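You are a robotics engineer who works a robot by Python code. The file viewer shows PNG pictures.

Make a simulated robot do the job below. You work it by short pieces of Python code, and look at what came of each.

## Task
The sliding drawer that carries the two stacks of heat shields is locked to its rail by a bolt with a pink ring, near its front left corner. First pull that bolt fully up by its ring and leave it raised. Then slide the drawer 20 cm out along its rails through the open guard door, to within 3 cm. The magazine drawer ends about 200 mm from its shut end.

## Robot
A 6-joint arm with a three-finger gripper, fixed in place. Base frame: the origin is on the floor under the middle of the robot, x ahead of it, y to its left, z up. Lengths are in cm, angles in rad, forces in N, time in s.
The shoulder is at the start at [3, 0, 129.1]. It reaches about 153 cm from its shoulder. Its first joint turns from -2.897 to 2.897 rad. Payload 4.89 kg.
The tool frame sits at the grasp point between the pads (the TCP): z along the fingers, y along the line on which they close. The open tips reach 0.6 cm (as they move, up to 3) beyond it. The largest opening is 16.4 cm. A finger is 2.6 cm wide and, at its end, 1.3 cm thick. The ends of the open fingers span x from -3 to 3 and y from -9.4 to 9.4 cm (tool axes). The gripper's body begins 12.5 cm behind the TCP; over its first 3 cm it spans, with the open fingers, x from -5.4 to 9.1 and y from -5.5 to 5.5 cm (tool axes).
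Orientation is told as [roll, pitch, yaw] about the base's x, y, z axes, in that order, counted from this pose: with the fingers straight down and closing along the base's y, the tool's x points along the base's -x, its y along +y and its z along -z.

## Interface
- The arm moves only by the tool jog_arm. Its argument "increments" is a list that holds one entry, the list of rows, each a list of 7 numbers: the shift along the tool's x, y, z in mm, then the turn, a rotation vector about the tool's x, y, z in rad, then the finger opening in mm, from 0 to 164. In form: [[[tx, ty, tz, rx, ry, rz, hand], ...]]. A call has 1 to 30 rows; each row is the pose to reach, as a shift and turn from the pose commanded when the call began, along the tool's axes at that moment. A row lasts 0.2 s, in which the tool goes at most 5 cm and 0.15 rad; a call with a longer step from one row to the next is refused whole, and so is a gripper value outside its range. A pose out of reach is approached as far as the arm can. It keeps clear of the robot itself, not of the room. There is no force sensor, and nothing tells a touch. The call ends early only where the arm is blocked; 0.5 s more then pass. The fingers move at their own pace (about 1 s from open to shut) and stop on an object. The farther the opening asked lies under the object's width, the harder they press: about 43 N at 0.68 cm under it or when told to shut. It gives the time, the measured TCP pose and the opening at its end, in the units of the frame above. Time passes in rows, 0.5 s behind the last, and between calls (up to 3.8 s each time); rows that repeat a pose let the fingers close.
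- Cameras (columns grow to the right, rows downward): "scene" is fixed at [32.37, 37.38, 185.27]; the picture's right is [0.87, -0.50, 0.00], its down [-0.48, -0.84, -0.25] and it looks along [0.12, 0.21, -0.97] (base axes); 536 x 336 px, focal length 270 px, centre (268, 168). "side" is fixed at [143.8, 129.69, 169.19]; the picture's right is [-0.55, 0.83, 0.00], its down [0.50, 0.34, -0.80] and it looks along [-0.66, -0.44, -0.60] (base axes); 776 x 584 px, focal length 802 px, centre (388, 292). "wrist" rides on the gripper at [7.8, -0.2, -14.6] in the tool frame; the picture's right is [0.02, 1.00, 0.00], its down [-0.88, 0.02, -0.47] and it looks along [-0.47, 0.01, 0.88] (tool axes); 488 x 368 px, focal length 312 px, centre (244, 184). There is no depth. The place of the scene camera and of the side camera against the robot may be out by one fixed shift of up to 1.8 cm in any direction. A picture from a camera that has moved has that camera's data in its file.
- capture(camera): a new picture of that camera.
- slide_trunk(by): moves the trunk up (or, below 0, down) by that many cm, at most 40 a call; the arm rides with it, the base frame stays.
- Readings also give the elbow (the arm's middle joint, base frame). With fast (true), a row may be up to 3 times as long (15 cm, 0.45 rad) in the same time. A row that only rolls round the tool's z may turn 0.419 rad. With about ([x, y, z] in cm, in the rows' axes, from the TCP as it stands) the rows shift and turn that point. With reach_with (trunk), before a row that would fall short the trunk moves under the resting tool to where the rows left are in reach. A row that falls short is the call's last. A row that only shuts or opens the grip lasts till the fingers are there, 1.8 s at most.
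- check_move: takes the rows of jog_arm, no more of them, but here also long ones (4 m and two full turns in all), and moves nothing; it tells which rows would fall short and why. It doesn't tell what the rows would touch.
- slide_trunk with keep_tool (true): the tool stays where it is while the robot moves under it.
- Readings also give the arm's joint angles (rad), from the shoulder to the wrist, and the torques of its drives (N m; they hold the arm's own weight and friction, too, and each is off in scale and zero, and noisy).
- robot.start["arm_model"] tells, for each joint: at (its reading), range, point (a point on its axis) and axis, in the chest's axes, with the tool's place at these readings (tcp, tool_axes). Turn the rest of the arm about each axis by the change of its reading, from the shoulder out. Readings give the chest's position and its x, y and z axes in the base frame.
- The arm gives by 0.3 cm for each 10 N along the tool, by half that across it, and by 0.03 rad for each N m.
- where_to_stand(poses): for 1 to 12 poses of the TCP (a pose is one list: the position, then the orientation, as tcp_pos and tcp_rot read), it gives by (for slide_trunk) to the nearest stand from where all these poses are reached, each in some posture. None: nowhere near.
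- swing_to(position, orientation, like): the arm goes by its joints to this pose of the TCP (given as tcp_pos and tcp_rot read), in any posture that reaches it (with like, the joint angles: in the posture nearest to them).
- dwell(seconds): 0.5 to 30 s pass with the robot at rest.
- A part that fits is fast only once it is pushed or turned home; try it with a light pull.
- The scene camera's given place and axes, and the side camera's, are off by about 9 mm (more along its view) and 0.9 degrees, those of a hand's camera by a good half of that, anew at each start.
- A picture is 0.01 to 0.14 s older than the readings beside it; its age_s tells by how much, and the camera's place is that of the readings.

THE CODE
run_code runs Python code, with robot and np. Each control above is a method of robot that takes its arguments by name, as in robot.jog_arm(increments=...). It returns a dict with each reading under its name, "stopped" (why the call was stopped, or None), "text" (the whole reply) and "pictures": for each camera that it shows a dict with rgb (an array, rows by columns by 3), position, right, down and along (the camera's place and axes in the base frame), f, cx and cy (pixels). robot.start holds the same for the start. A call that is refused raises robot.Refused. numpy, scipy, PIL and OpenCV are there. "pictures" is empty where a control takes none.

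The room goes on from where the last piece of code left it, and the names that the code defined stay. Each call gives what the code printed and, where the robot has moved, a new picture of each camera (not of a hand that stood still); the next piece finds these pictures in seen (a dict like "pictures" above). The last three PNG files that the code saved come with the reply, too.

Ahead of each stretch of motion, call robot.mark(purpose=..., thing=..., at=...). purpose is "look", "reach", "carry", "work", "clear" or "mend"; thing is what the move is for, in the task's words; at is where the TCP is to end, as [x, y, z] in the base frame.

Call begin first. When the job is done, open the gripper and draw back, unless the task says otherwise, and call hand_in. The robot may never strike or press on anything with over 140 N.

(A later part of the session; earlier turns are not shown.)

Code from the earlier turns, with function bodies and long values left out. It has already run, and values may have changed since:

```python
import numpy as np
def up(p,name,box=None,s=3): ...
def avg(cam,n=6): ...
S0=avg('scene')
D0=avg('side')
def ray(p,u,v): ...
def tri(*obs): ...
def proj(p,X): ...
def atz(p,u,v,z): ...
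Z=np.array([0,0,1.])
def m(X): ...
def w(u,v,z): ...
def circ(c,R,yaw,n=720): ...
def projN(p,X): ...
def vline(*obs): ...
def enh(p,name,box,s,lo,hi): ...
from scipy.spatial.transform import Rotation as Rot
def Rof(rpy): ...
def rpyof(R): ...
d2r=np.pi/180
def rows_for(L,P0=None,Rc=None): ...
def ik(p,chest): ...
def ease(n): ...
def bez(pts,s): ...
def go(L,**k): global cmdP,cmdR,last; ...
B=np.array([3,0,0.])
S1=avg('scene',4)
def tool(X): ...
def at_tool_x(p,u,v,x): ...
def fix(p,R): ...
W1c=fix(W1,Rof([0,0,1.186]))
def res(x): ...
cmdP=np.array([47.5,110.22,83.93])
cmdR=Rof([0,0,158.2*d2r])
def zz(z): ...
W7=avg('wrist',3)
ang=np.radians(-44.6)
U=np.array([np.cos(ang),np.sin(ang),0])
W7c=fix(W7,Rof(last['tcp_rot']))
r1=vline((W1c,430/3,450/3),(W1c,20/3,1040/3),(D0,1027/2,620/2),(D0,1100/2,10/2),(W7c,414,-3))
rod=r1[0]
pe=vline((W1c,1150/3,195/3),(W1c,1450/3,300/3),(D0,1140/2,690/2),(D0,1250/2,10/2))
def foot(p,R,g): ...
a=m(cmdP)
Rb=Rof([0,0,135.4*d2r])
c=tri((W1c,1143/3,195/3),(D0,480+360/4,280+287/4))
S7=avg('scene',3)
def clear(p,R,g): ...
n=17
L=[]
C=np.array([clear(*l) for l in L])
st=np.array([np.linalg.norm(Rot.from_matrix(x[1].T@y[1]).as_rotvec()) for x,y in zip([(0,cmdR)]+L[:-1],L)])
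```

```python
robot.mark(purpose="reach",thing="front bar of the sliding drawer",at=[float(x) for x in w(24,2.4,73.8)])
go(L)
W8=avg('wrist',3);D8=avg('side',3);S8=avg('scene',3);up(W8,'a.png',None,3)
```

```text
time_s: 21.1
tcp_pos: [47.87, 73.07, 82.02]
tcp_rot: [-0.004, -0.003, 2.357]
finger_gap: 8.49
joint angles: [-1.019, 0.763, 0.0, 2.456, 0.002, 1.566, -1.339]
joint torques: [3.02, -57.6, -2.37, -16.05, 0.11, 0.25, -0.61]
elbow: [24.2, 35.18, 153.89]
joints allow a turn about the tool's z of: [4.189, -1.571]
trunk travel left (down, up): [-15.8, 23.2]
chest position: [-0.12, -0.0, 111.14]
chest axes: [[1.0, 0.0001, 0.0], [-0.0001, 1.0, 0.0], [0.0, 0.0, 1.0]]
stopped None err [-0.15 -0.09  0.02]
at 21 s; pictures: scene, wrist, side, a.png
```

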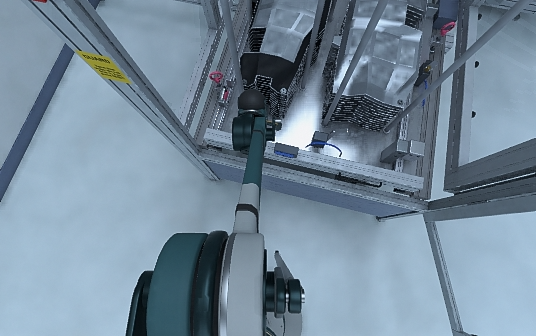

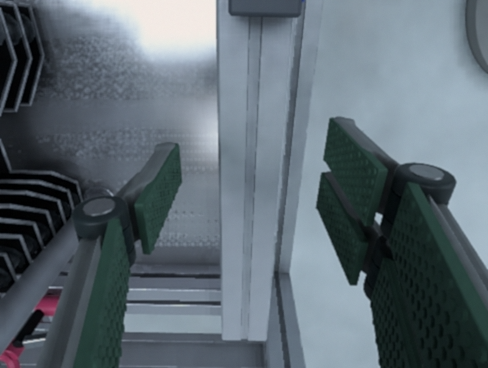

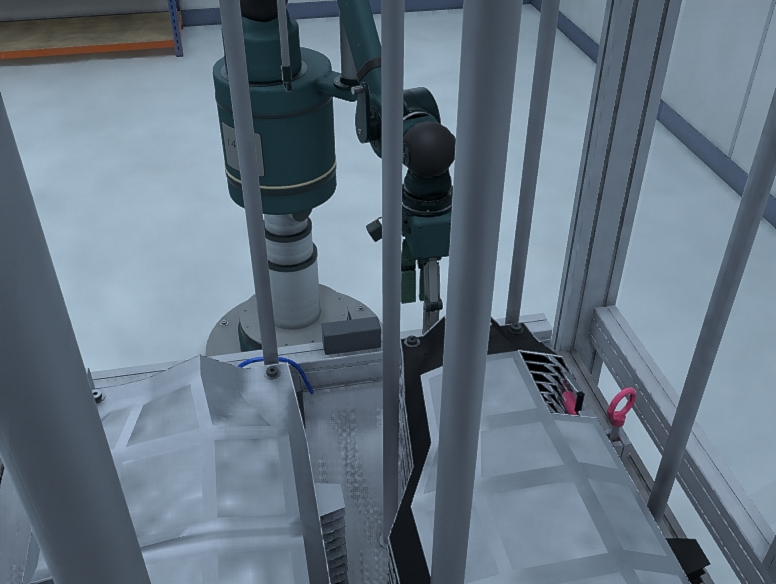

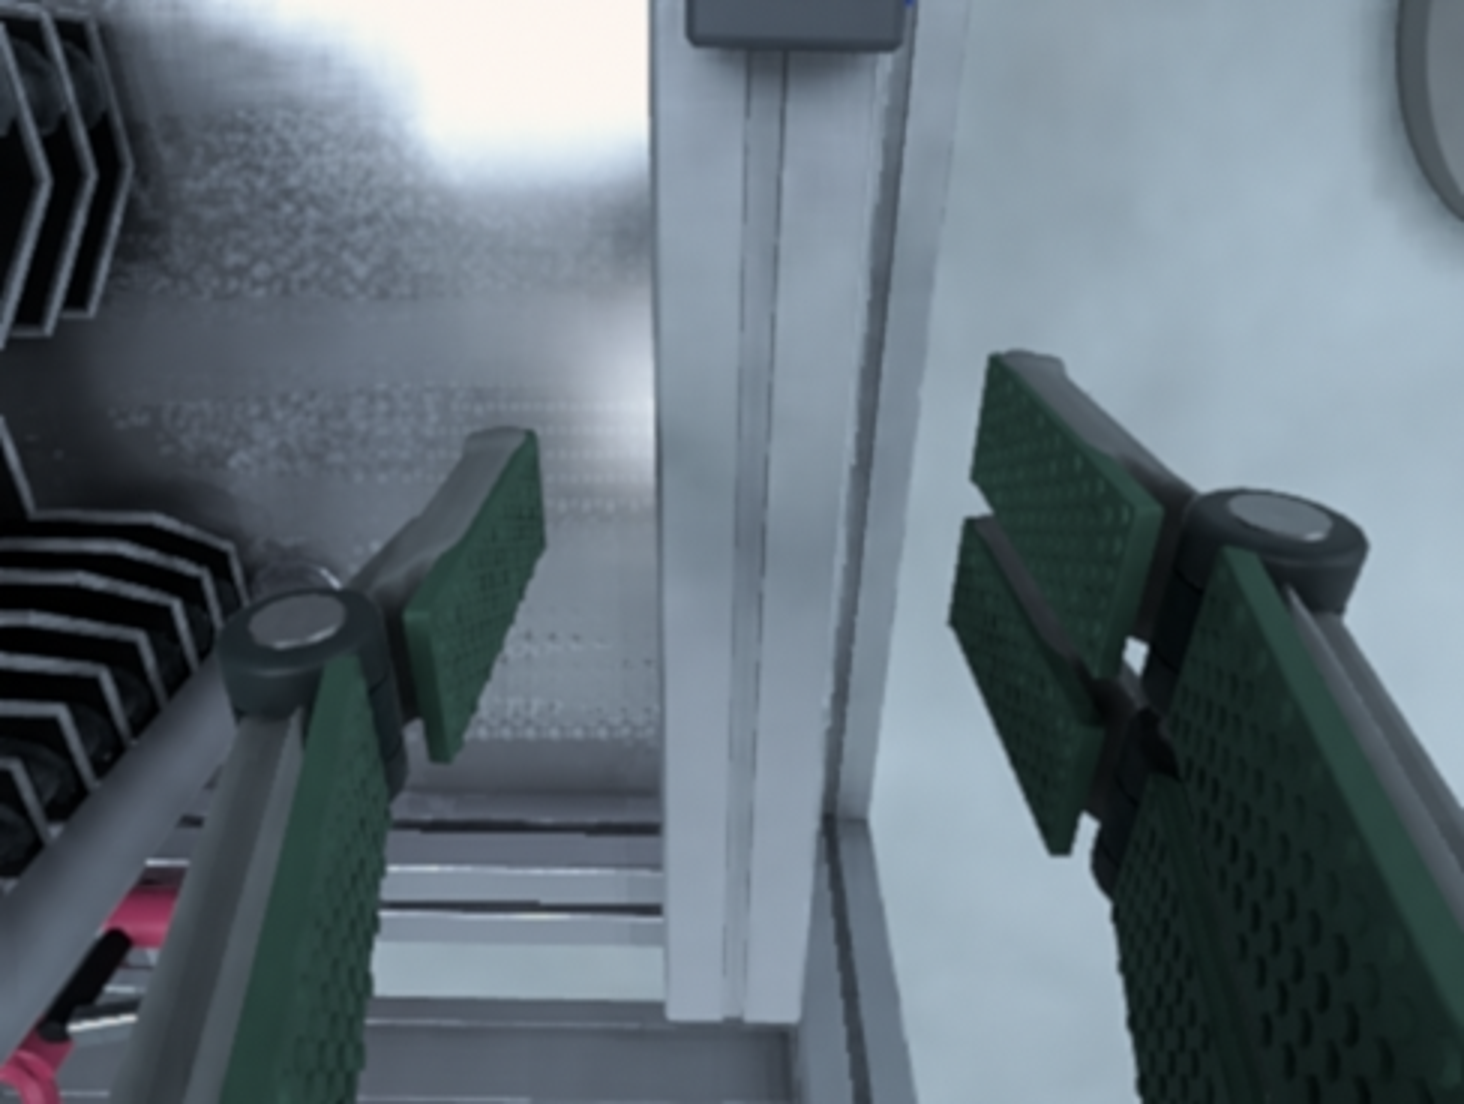

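```python
W8c=fix(W8,Rof(last['tcp_rot']))
for a_,b_ in (((798,1022),(1073,155)),((668,1019),(975,325))):
    c=tri((W8c,a_[0]/3,a_[1]/3),(W1c,b_[0]/3,b_[1]/3));print(c,m(c[0]))
for z in (74.2,74.6):
    E=[m(atz(W8c,u/3,v/3,z)) for u,v in ((650,0),(668,1019),(877,70),(798,1022))];print(np.array(E))
    print(np.degrees(np.arctan2(E[0][1]-E[1][1],E[0][0]-E[1][0])),np.degrees(np.arctan2(E[2][1]-E[3][1],E[2][0]-E[3][0])))
print('block',m(atz(W8c,690/3,45/3,74.5)),m(atz(W8c,690/3,35/3,78.7)))
E=[m(atz(W8c,u/3,v/3,69)) for u,v in ((383,906),(660,911))];print(E)
E=[m(atz(W7c,u,v,69.5)) for u,v in ((60,0),(420,158))];print(E)
up(W8,'a.png',(200,0,340,368),4)
```

```text
(array([29.24, 88.15, 74.32]), [0.04, 0.04]) [ 0.1  -0.11 74.32]
(array([32.66, 91.55, 74.33]), [0.06, 0.06]) [ 0.15  4.71 74.33]
[[32.57  4.51 74.2 ]
 [-0.02  4.66 74.2 ]
 [31.36 -0.27 74.2 ]
 [-0.07 -0.17 74.2 ]]
-0.26820092033142184 -0.1886975680180465
[[32.55  4.47 74.6 ]
 [ 0.55  4.62 74.6 ]
 [31.37 -0.22 74.6 ]
 [ 0.5  -0.12 74.6 ]]
-0.2682009203314316 -0.18869756801804244
block [31.77  3.67 74.5 ] [31.91  3.48 78.7 ]
[array([-0.32, 17.  , 69.  ]), array([-0.35,  5.34, 69.  ])]
[array([-0.33, 47.49, 69.5 ]), array([ 0.45,  7.78, 69.5 ])]
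at 21 s; pictures: a.png
```

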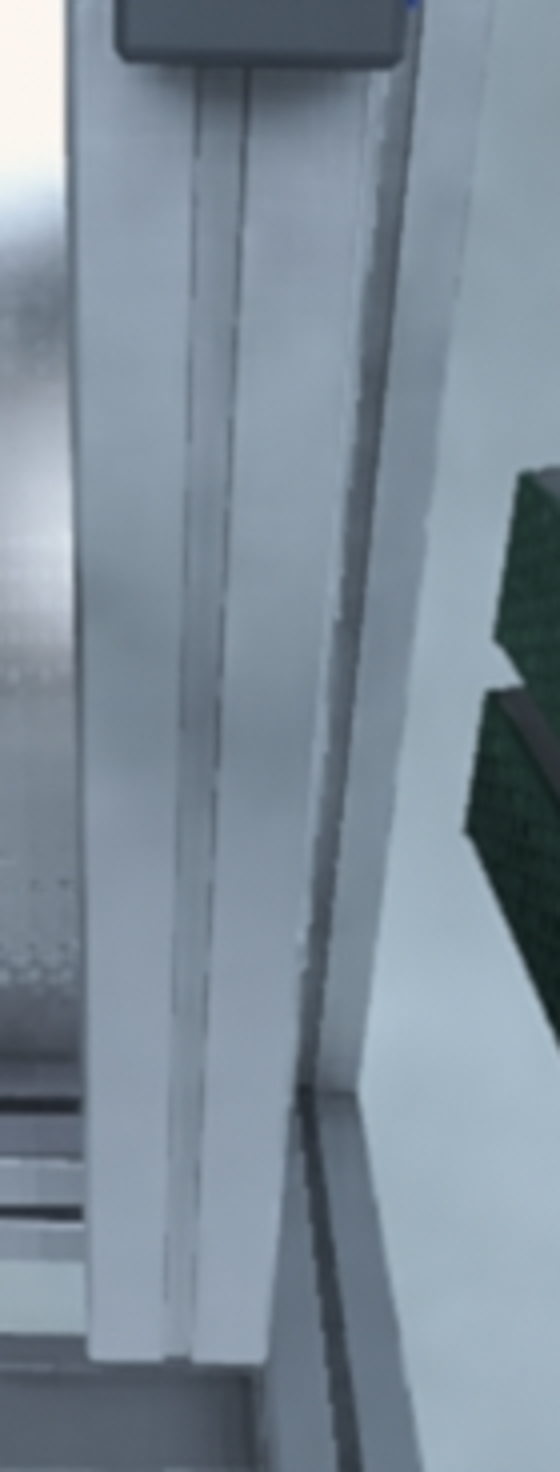

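```python
Hp=w(24,2.15,73.3);Rb=Rof([0,0,135.2*d2r])
Vp=np.array([np.cos(45.2*d2r),np.sin(45.2*d2r),0])
robot.mark(purpose="reach",thing="front bar of the sliding drawer",at=[float(x) for x in Hp])
P0=cmdP.copy()
go([(P0+(Hp-P0)*s,Rb,80) for s in ease(6)]+[(Hp,Rb,0)])
start_pull=np.array(last['tcp_pos'])
assert 4.2<last['finger_gap']<5.2 and not last['stopped']
robot.mark(purpose="work",thing="sliding drawer",at=[float(x) for x in Hp-20*Vp])
go([(Hp-d*Vp,Rb,0) for d in (0.3,0.7,1.1)])
print('moved',(start_pull-np.array(last['tcp_pos']))@Vp)
D9=avg('side',3);W9=avg('wrist',3)
up(W9,'a.png',None,2)
up({'rgb':np.hstack([D8['rgb'][290:470,480:680],D9['rgb'][290:470,480:680]])},'b.png',None,4)
```

```text
time_s: 23.9
tcp_pos: [47.84, 73.1, 73.31]
tcp_rot: [-0.004, 0.001, 2.358]
finger_gap: 4.97
joint angles: [-1.021, 0.881, 0.0, 2.566, 0.0, 1.567, -1.337]
joint torques: [1.69, -59.88, -1.76, -13.98, -0.49, 2.69, -0.97]
elbow: [26.99, 39.05, 148.63]
joints allow a turn about the tool's z of: [4.189, -1.571]
trunk travel left (down, up): [-15.8, 23.2]
chest position: [-0.12, -0.0, 111.14]
chest axes: [[1.0, 0.0, 0.0], [0.0, 1.0, -0.0001], [0.0, 0.0001, 1.0]]
stopped None err [-0.01  0.12  0.01]
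time_s: 25.0
tcp_pos: [47.27, 72.46, 73.27]
tcp_rot: [-0.018, -0.001, 2.356]
finger_gap: 4.97
joint angles: [-1.025, 0.871, 0.0, 2.581, -0.003, 1.553, -1.332]
joint torques: [-1.01, -66.15, -1.07, -8.01, 1.38, 6.19, -0.64]
elbow: [26.55, 38.86, 149.22]
joints allow a turn about the tool's z of: [4.189, -1.571]
trunk travel left (down, up): [-15.8, 23.2]
chest position: [-0.1, 0.01, 111.14]
chest axes: [[1.0, 0.0, -0.0002], [0.0, 1.0, -0.0003], [0.0002, 0.0003, 1.0]]
stopped None err [ 0.2   0.26 -0.03]
moved 0.855766771062623
at 25 s; pictures: scene, wrist, side, a.png, b.png
```

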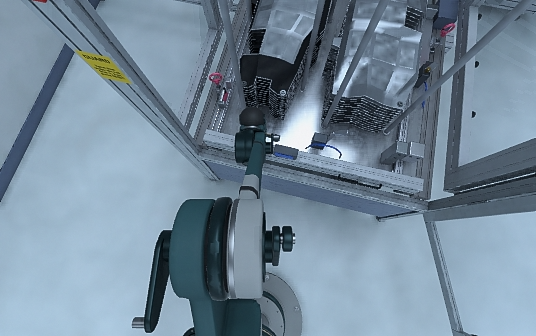

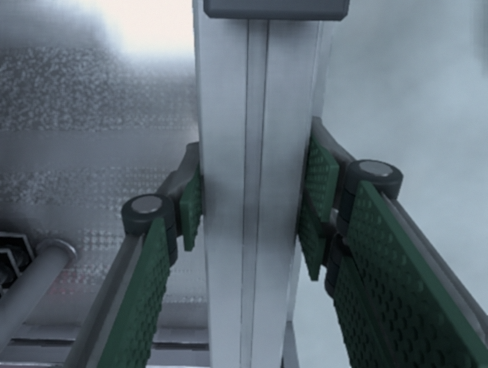

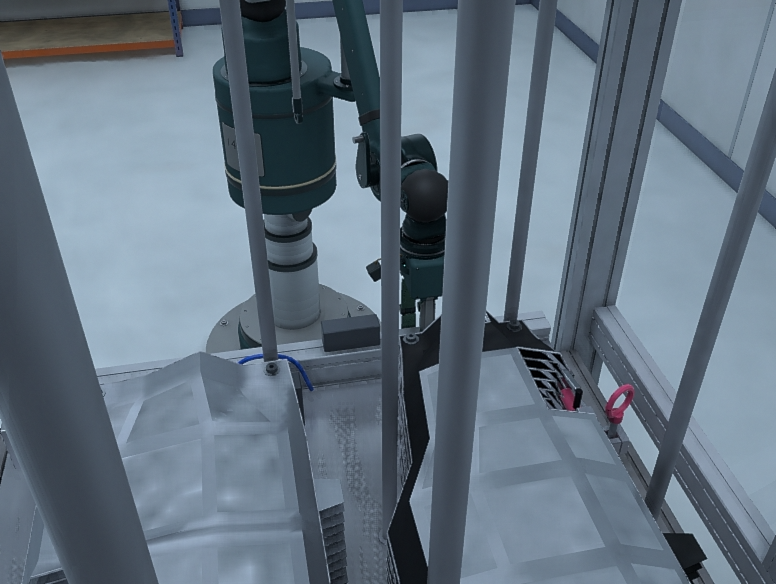

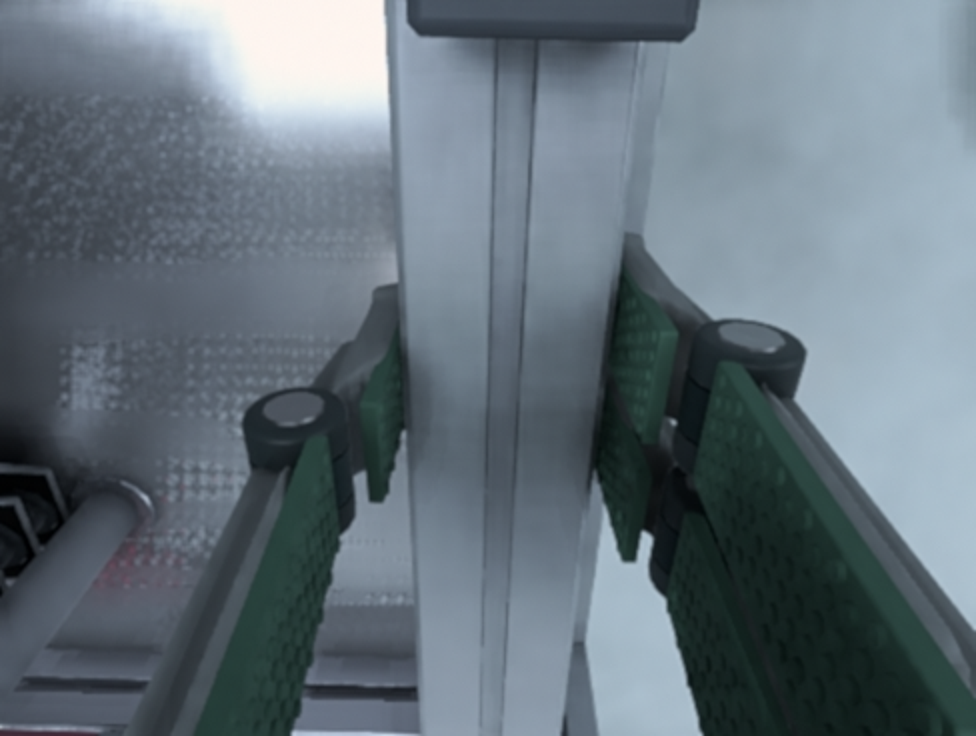

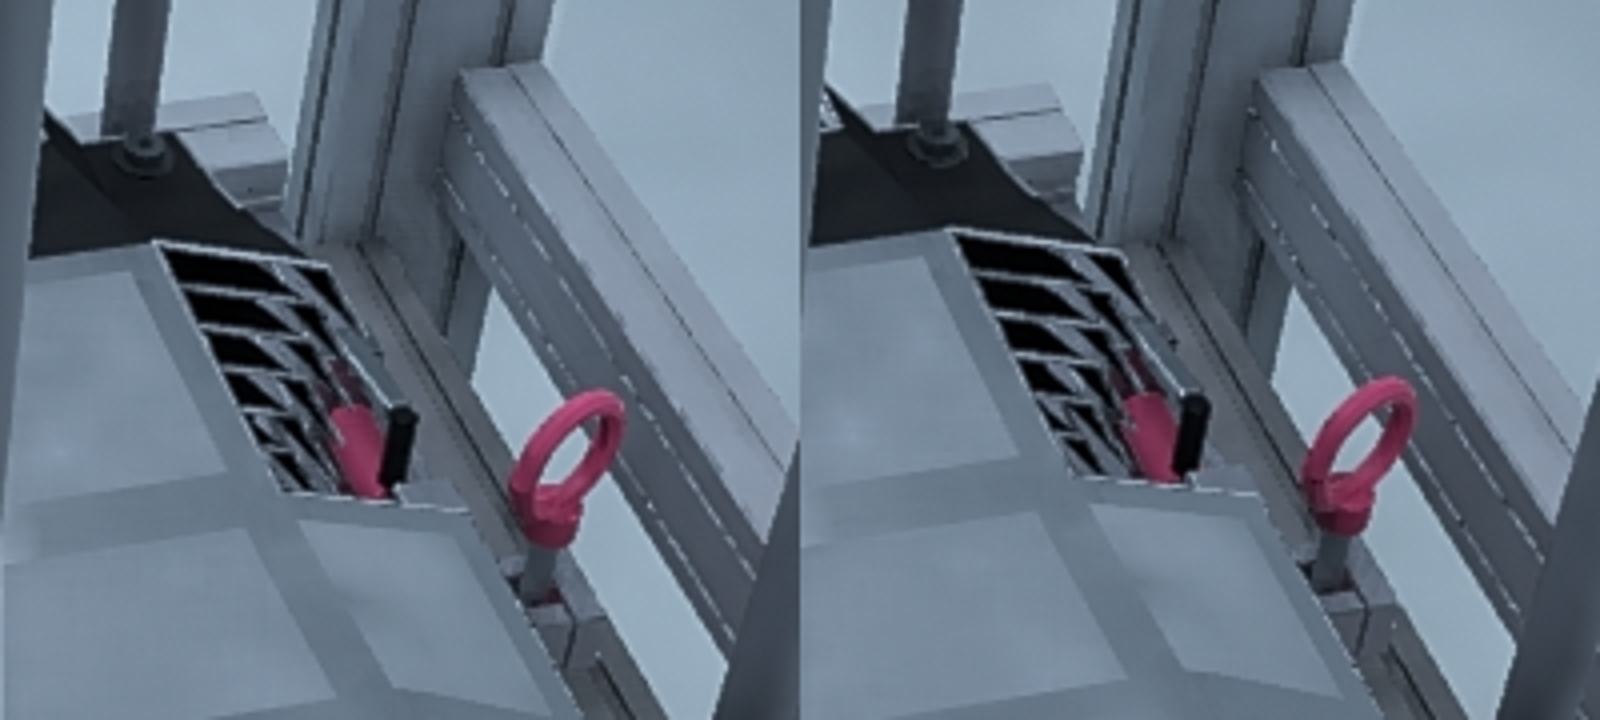

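```python
n=20;t=np.arange(1,n+1)/n;s=0.15*t+0.85*(3*t**2-2*t**3)
go([(Hp-(1.1+(20.1-1.1)*x)*Vp,Rb,0) for x in s])
d=start_pull-np.array(last['tcp_pos']);print('moved',d@Vp,'side',d@U)
D10=avg('side',3);W10=avg('wrist',3);S10=avg('scene',3)
up(S10,'a.png',(170,30,470,260),4);up(D10,'b.png',(440,220,680,460),5)
```

```text
time_s: 29.2
tcp_pos: [33.88, 59.23, 73.22]
tcp_rot: [-0.022, 0.0, 2.354]
finger_gap: 4.97
joint angles: [-1.093, 0.735, 0.0, 2.838, -0.007, 1.552, -1.264]
joint torques: [-1.64, -54.84, -1.05, 0.38, 1.67, 7.49, -0.62]
elbow: [21.26, 35.29, 155.23]
joints allow a turn about the tool's z of: [4.189, -1.745]
trunk travel left (down, up): [-15.8, 23.2]
chest position: [-0.08, 0.02, 111.14]
chest axes: [[1.0, 0.0, -0.0004], [0.0, 1.0, -0.0003], [0.0004, 0.0003, 1.0]]
stopped None err [ 0.19  0.51 -0.08]
moved 19.678439686853324 side 0.20102075699141156
at 29 s; pictures: scene, wrist, side, a.png, b.png
```

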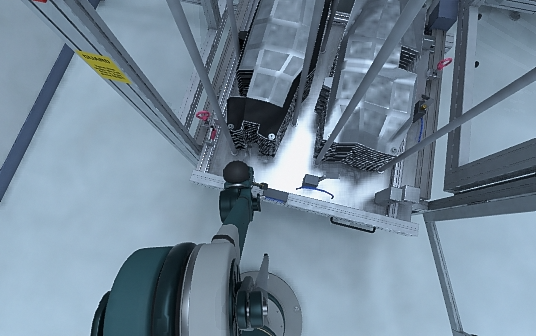

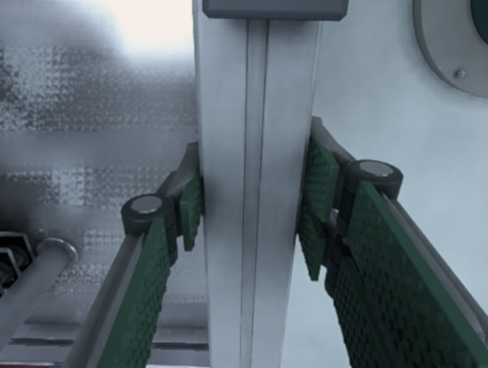

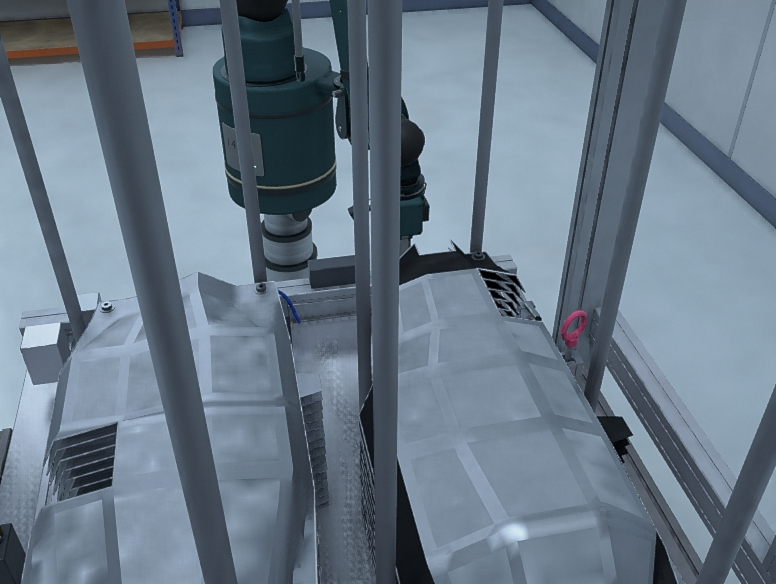

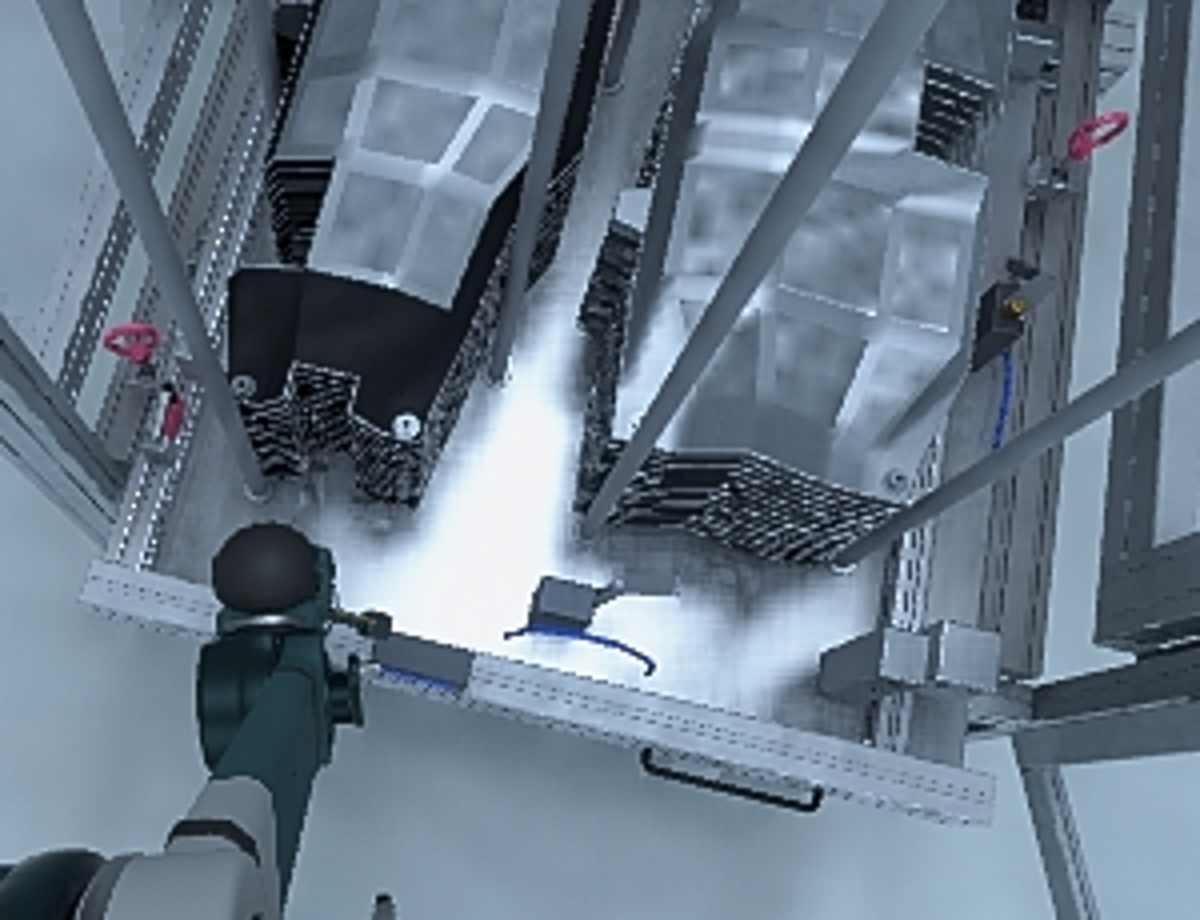

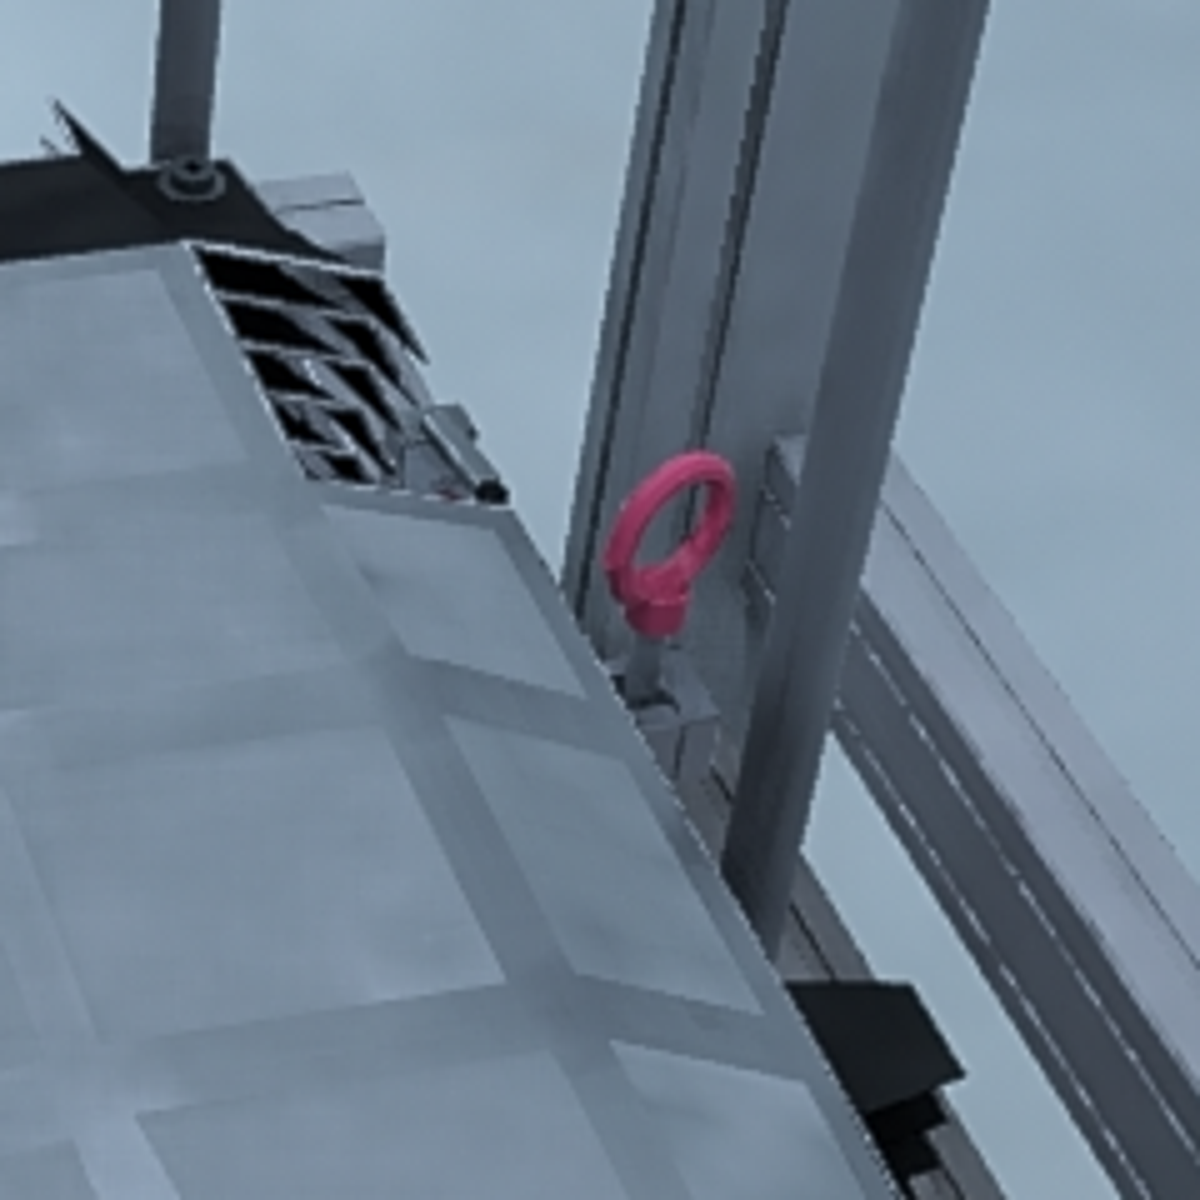

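```python
E=Hp-19.7*Vp
F=E+16*Z-6*Vp
robot.mark(purpose="clear",thing="sliding drawer",at=[float(x) for x in F])
L=[(E,Rb,0),(E,Rb,90)]+[(bez([E,E+9*Z,E+14*Z,F],s),Rb,90) for s in ease(8)]
c=robot.check_move(increments=[rows_for(L)]);print(c['text'])
assert 'every row' in c['text']
go(L)
D11=avg('side',4);S11=avg('scene',4)
FL2=tri((S11,170+80/4,30+600/4),(D11,440+350/5,220+173/5));FL1=tri((S0,170+240/7,30+755/7),(D0,480+255/4,280+132/4))
print('bar corner travel',(FL1[0]-FL2[0])@Vp,FL1,FL2)
def pinkc(p,box):
    a=p['rgb'][box[1]:box[3],box[0]:box[2]];k=(a[...,0]-a[...,1])>35;y,x=np.nonzero(k);return x.mean()+box[0]+.5,y.mean()+box[1]+.5
a0=tri((D0,*pinkc(D0,(595,380,645,450))),(S0,*pinkc(S0,(205,70,226,88))))[0]
a1=tri((D8,*pinkc(D8,(595,380,645,450))),(S8,*pinkc(S8,(205,66,226,88))))[0]
a2=tri((D11,*pinkc(D11,(550,300,600,360))),(S11,*pinkc(S11,(190,106,212,124))))[0]
print('ring start',m(a0),'raised',m(a1),'now',m(a2))
up(S11,'a.png',(170,30,470,260),4);up(D11,'b.png',(440,220,680,460),5)
```

```text
would fall short: row 9, 10 (row 9: the arm would meet the robot's body; short by 1.7 cm and 0.0 rad; the last pose is in reach with the trunk moved by -5.0 cm; with reach_with the robot looks for a place from which the rows are in reach)
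Traceback (most recent call last):
  File "code27", line 7, in <module>
    assert 'every row' in c['text']
           ^^^^^^^^^^^^^^^^^^^^^^^^
AssertionError
at 29 s; pictures: scene, wrist, side
```

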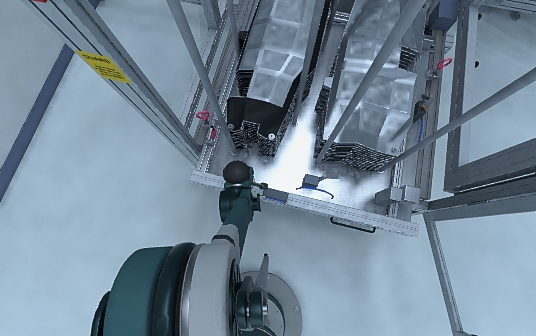

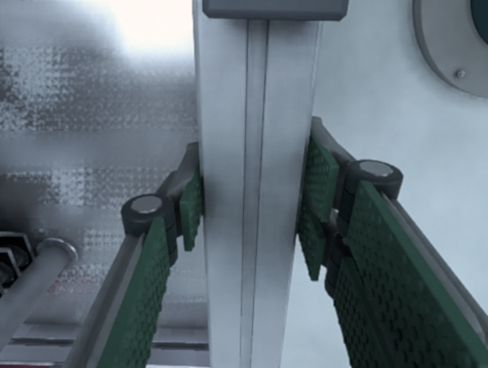

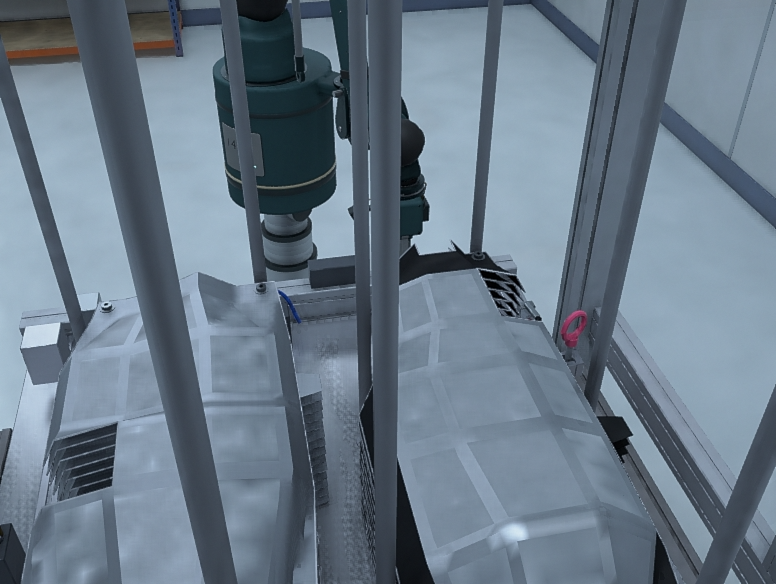

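```python
F=E+18*Z
L=[(E,Rb,0),(E,Rb,90)]+[(E+18*Z*s,Rb,90) for s in ease(8)]
c=robot.check_move(increments=[rows_for(L)]);print(c['text'])
assert 'every row' in c['text']
robot.mark(purpose="clear",thing="sliding drawer",at=[float(x) for x in F])
go(L)
D11=avg('side',4);S11=avg('scene',4)
FL2=tri((S11,170+80/4,30+600/4),(D11,440+350/5,220+173/5));FL1=tri((S0,170+240/7,30+755/7),(D0,480+255/4,280+132/4))
print('bar corner travel',(FL1[0]-FL2[0])@Vp,FL1,FL2)
def pinkc(p,box):
    a=p['rgb'][box[1]:box[3],box[0]:box[2]];k=(a[...,0]-a[...,1])>35;y,x=np.nonzero(k);return x.mean()+box[0]+.5,y.mean()+box[1]+.5
a0=tri((D0,*pinkc(D0,(595,380,645,450))),(S0,*pinkc(S0,(205,70,226,88))))[0]
a1=tri((D8,*pinkc(D8,(595,380,645,450))),(S8,*pinkc(S8,(205,66,226,88))))[0]
a2=tri((D11,*pinkc(D11,(550,300,600,360))),(S11,*pinkc(S11,(190,106,212,124))))[0]
print('ring start',m(a0),'raised',m(a1),'now',m(a2))
up(S11,'a.png',(170,30,470,260),4);up(D11,'b.png',(440,220,680,460),5)
```

```text
every row is in reach
time_s: 32.3
tcp_pos: [33.73, 59.07, 91.31]
tcp_rot: [0.0, -0.001, 2.357]
finger_gap: 8.95
joint angles: [-1.091, 0.422, 0.0, 2.512, 0.0, 1.571, -1.265]
joint torques: [1.81, -42.57, -2.04, -13.96, -0.15, 0.48, -0.74]
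elbow: [14.19, 21.78, 165.03]
joints allow a turn about the tool's z of: [4.189, -1.745]
trunk travel left (down, up): [-15.8, 23.2]
chest position: [-0.11, -0.0, 111.13]
chest axes: [[1.0, 0.0, -0.0001], [0.0, 1.0, -0.0001], [0.0001, 0.0001, 1.0]]
stopped None err [-0.24  0.07  0.01]
bar corner travel 19.532605665675316 (array([28.82, 88.04, 73.7 ]), [0.55, 0.55]) (array([15.19, 74.05, 74.01]), [0.52, 0.52])
ring start [-2.77 27.94 73.25] raised [-2.44 28.17 76.81] now [-2.4   8.34 76.99]
at 32 s; pictures: scene, wrist, side, a.png, b.png
```

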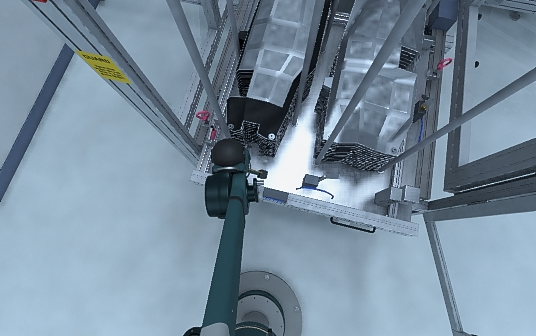

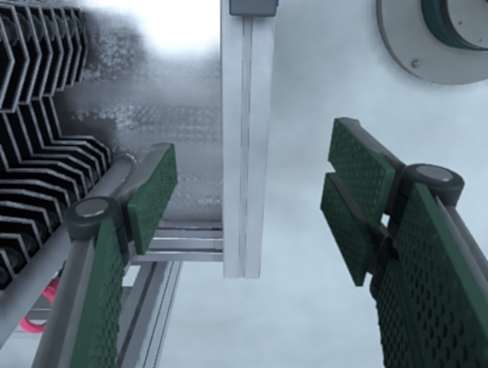

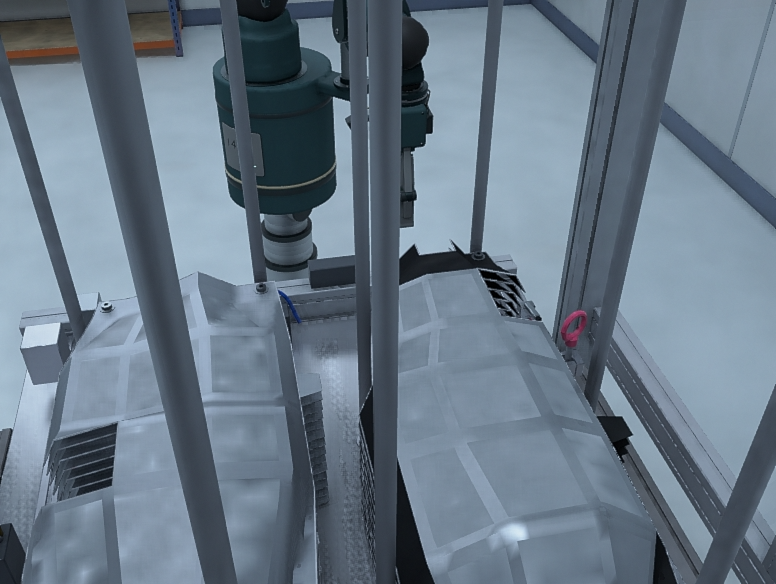

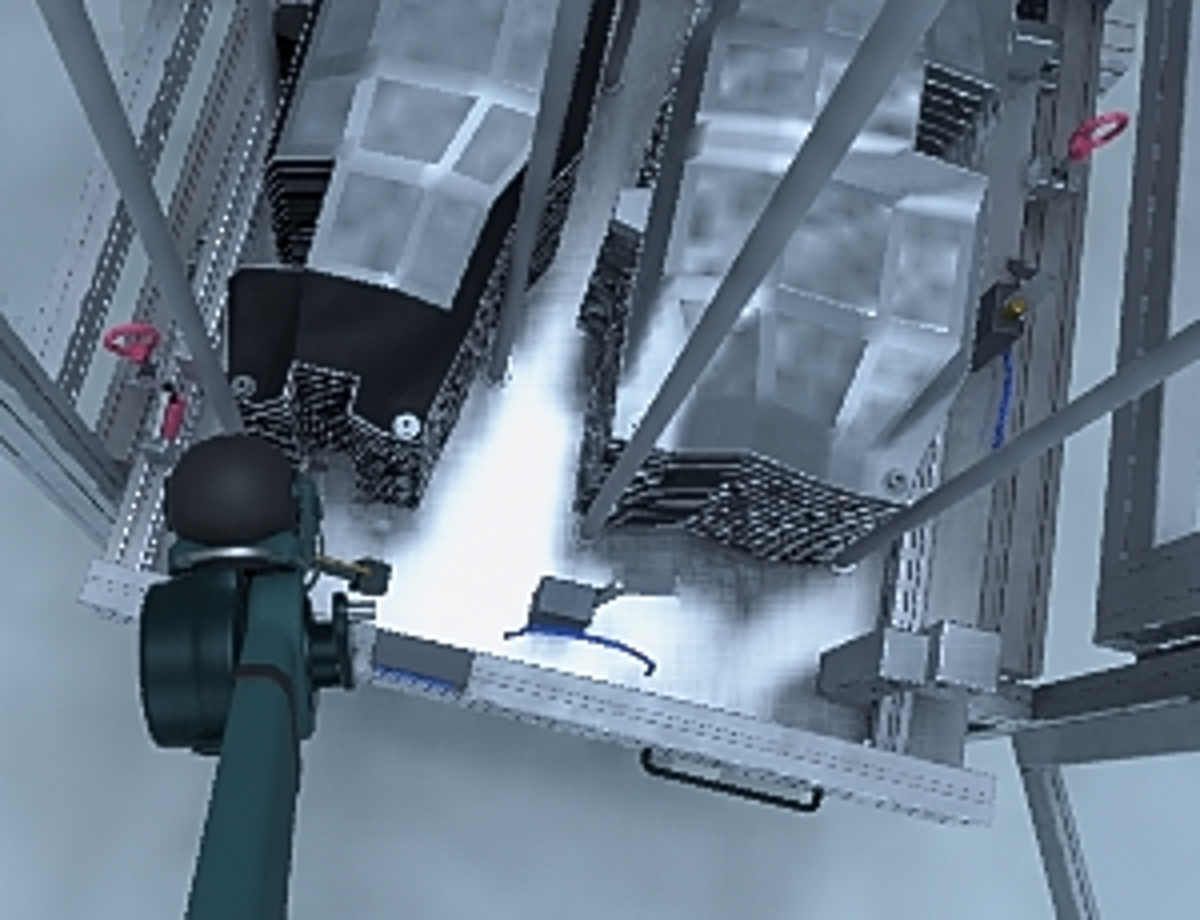

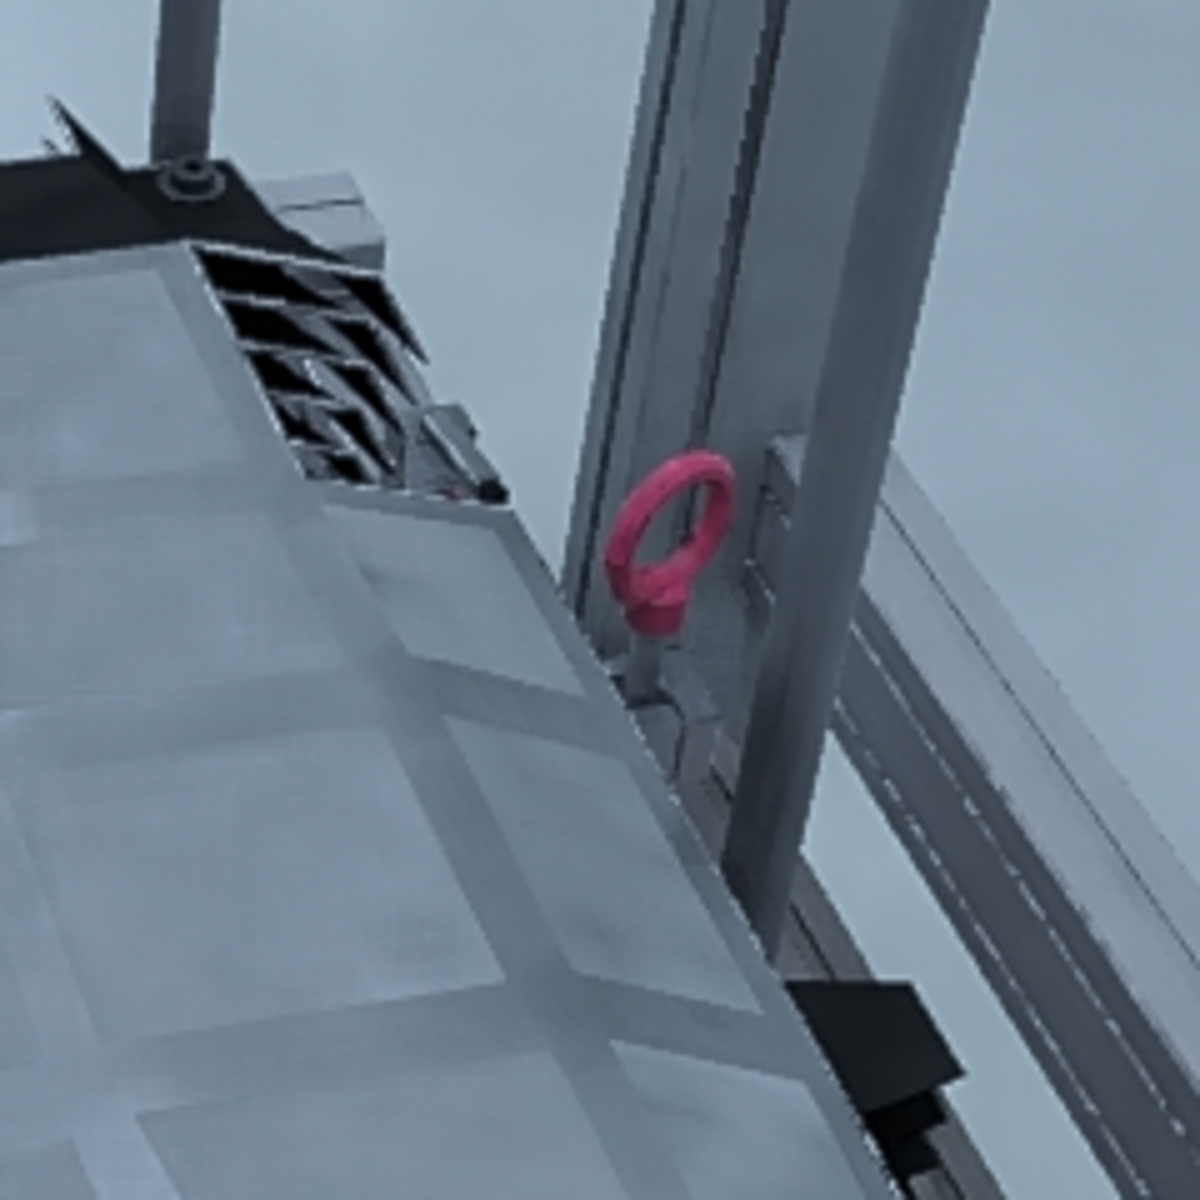

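Request:
hand_in()

```text
Handed in.
```

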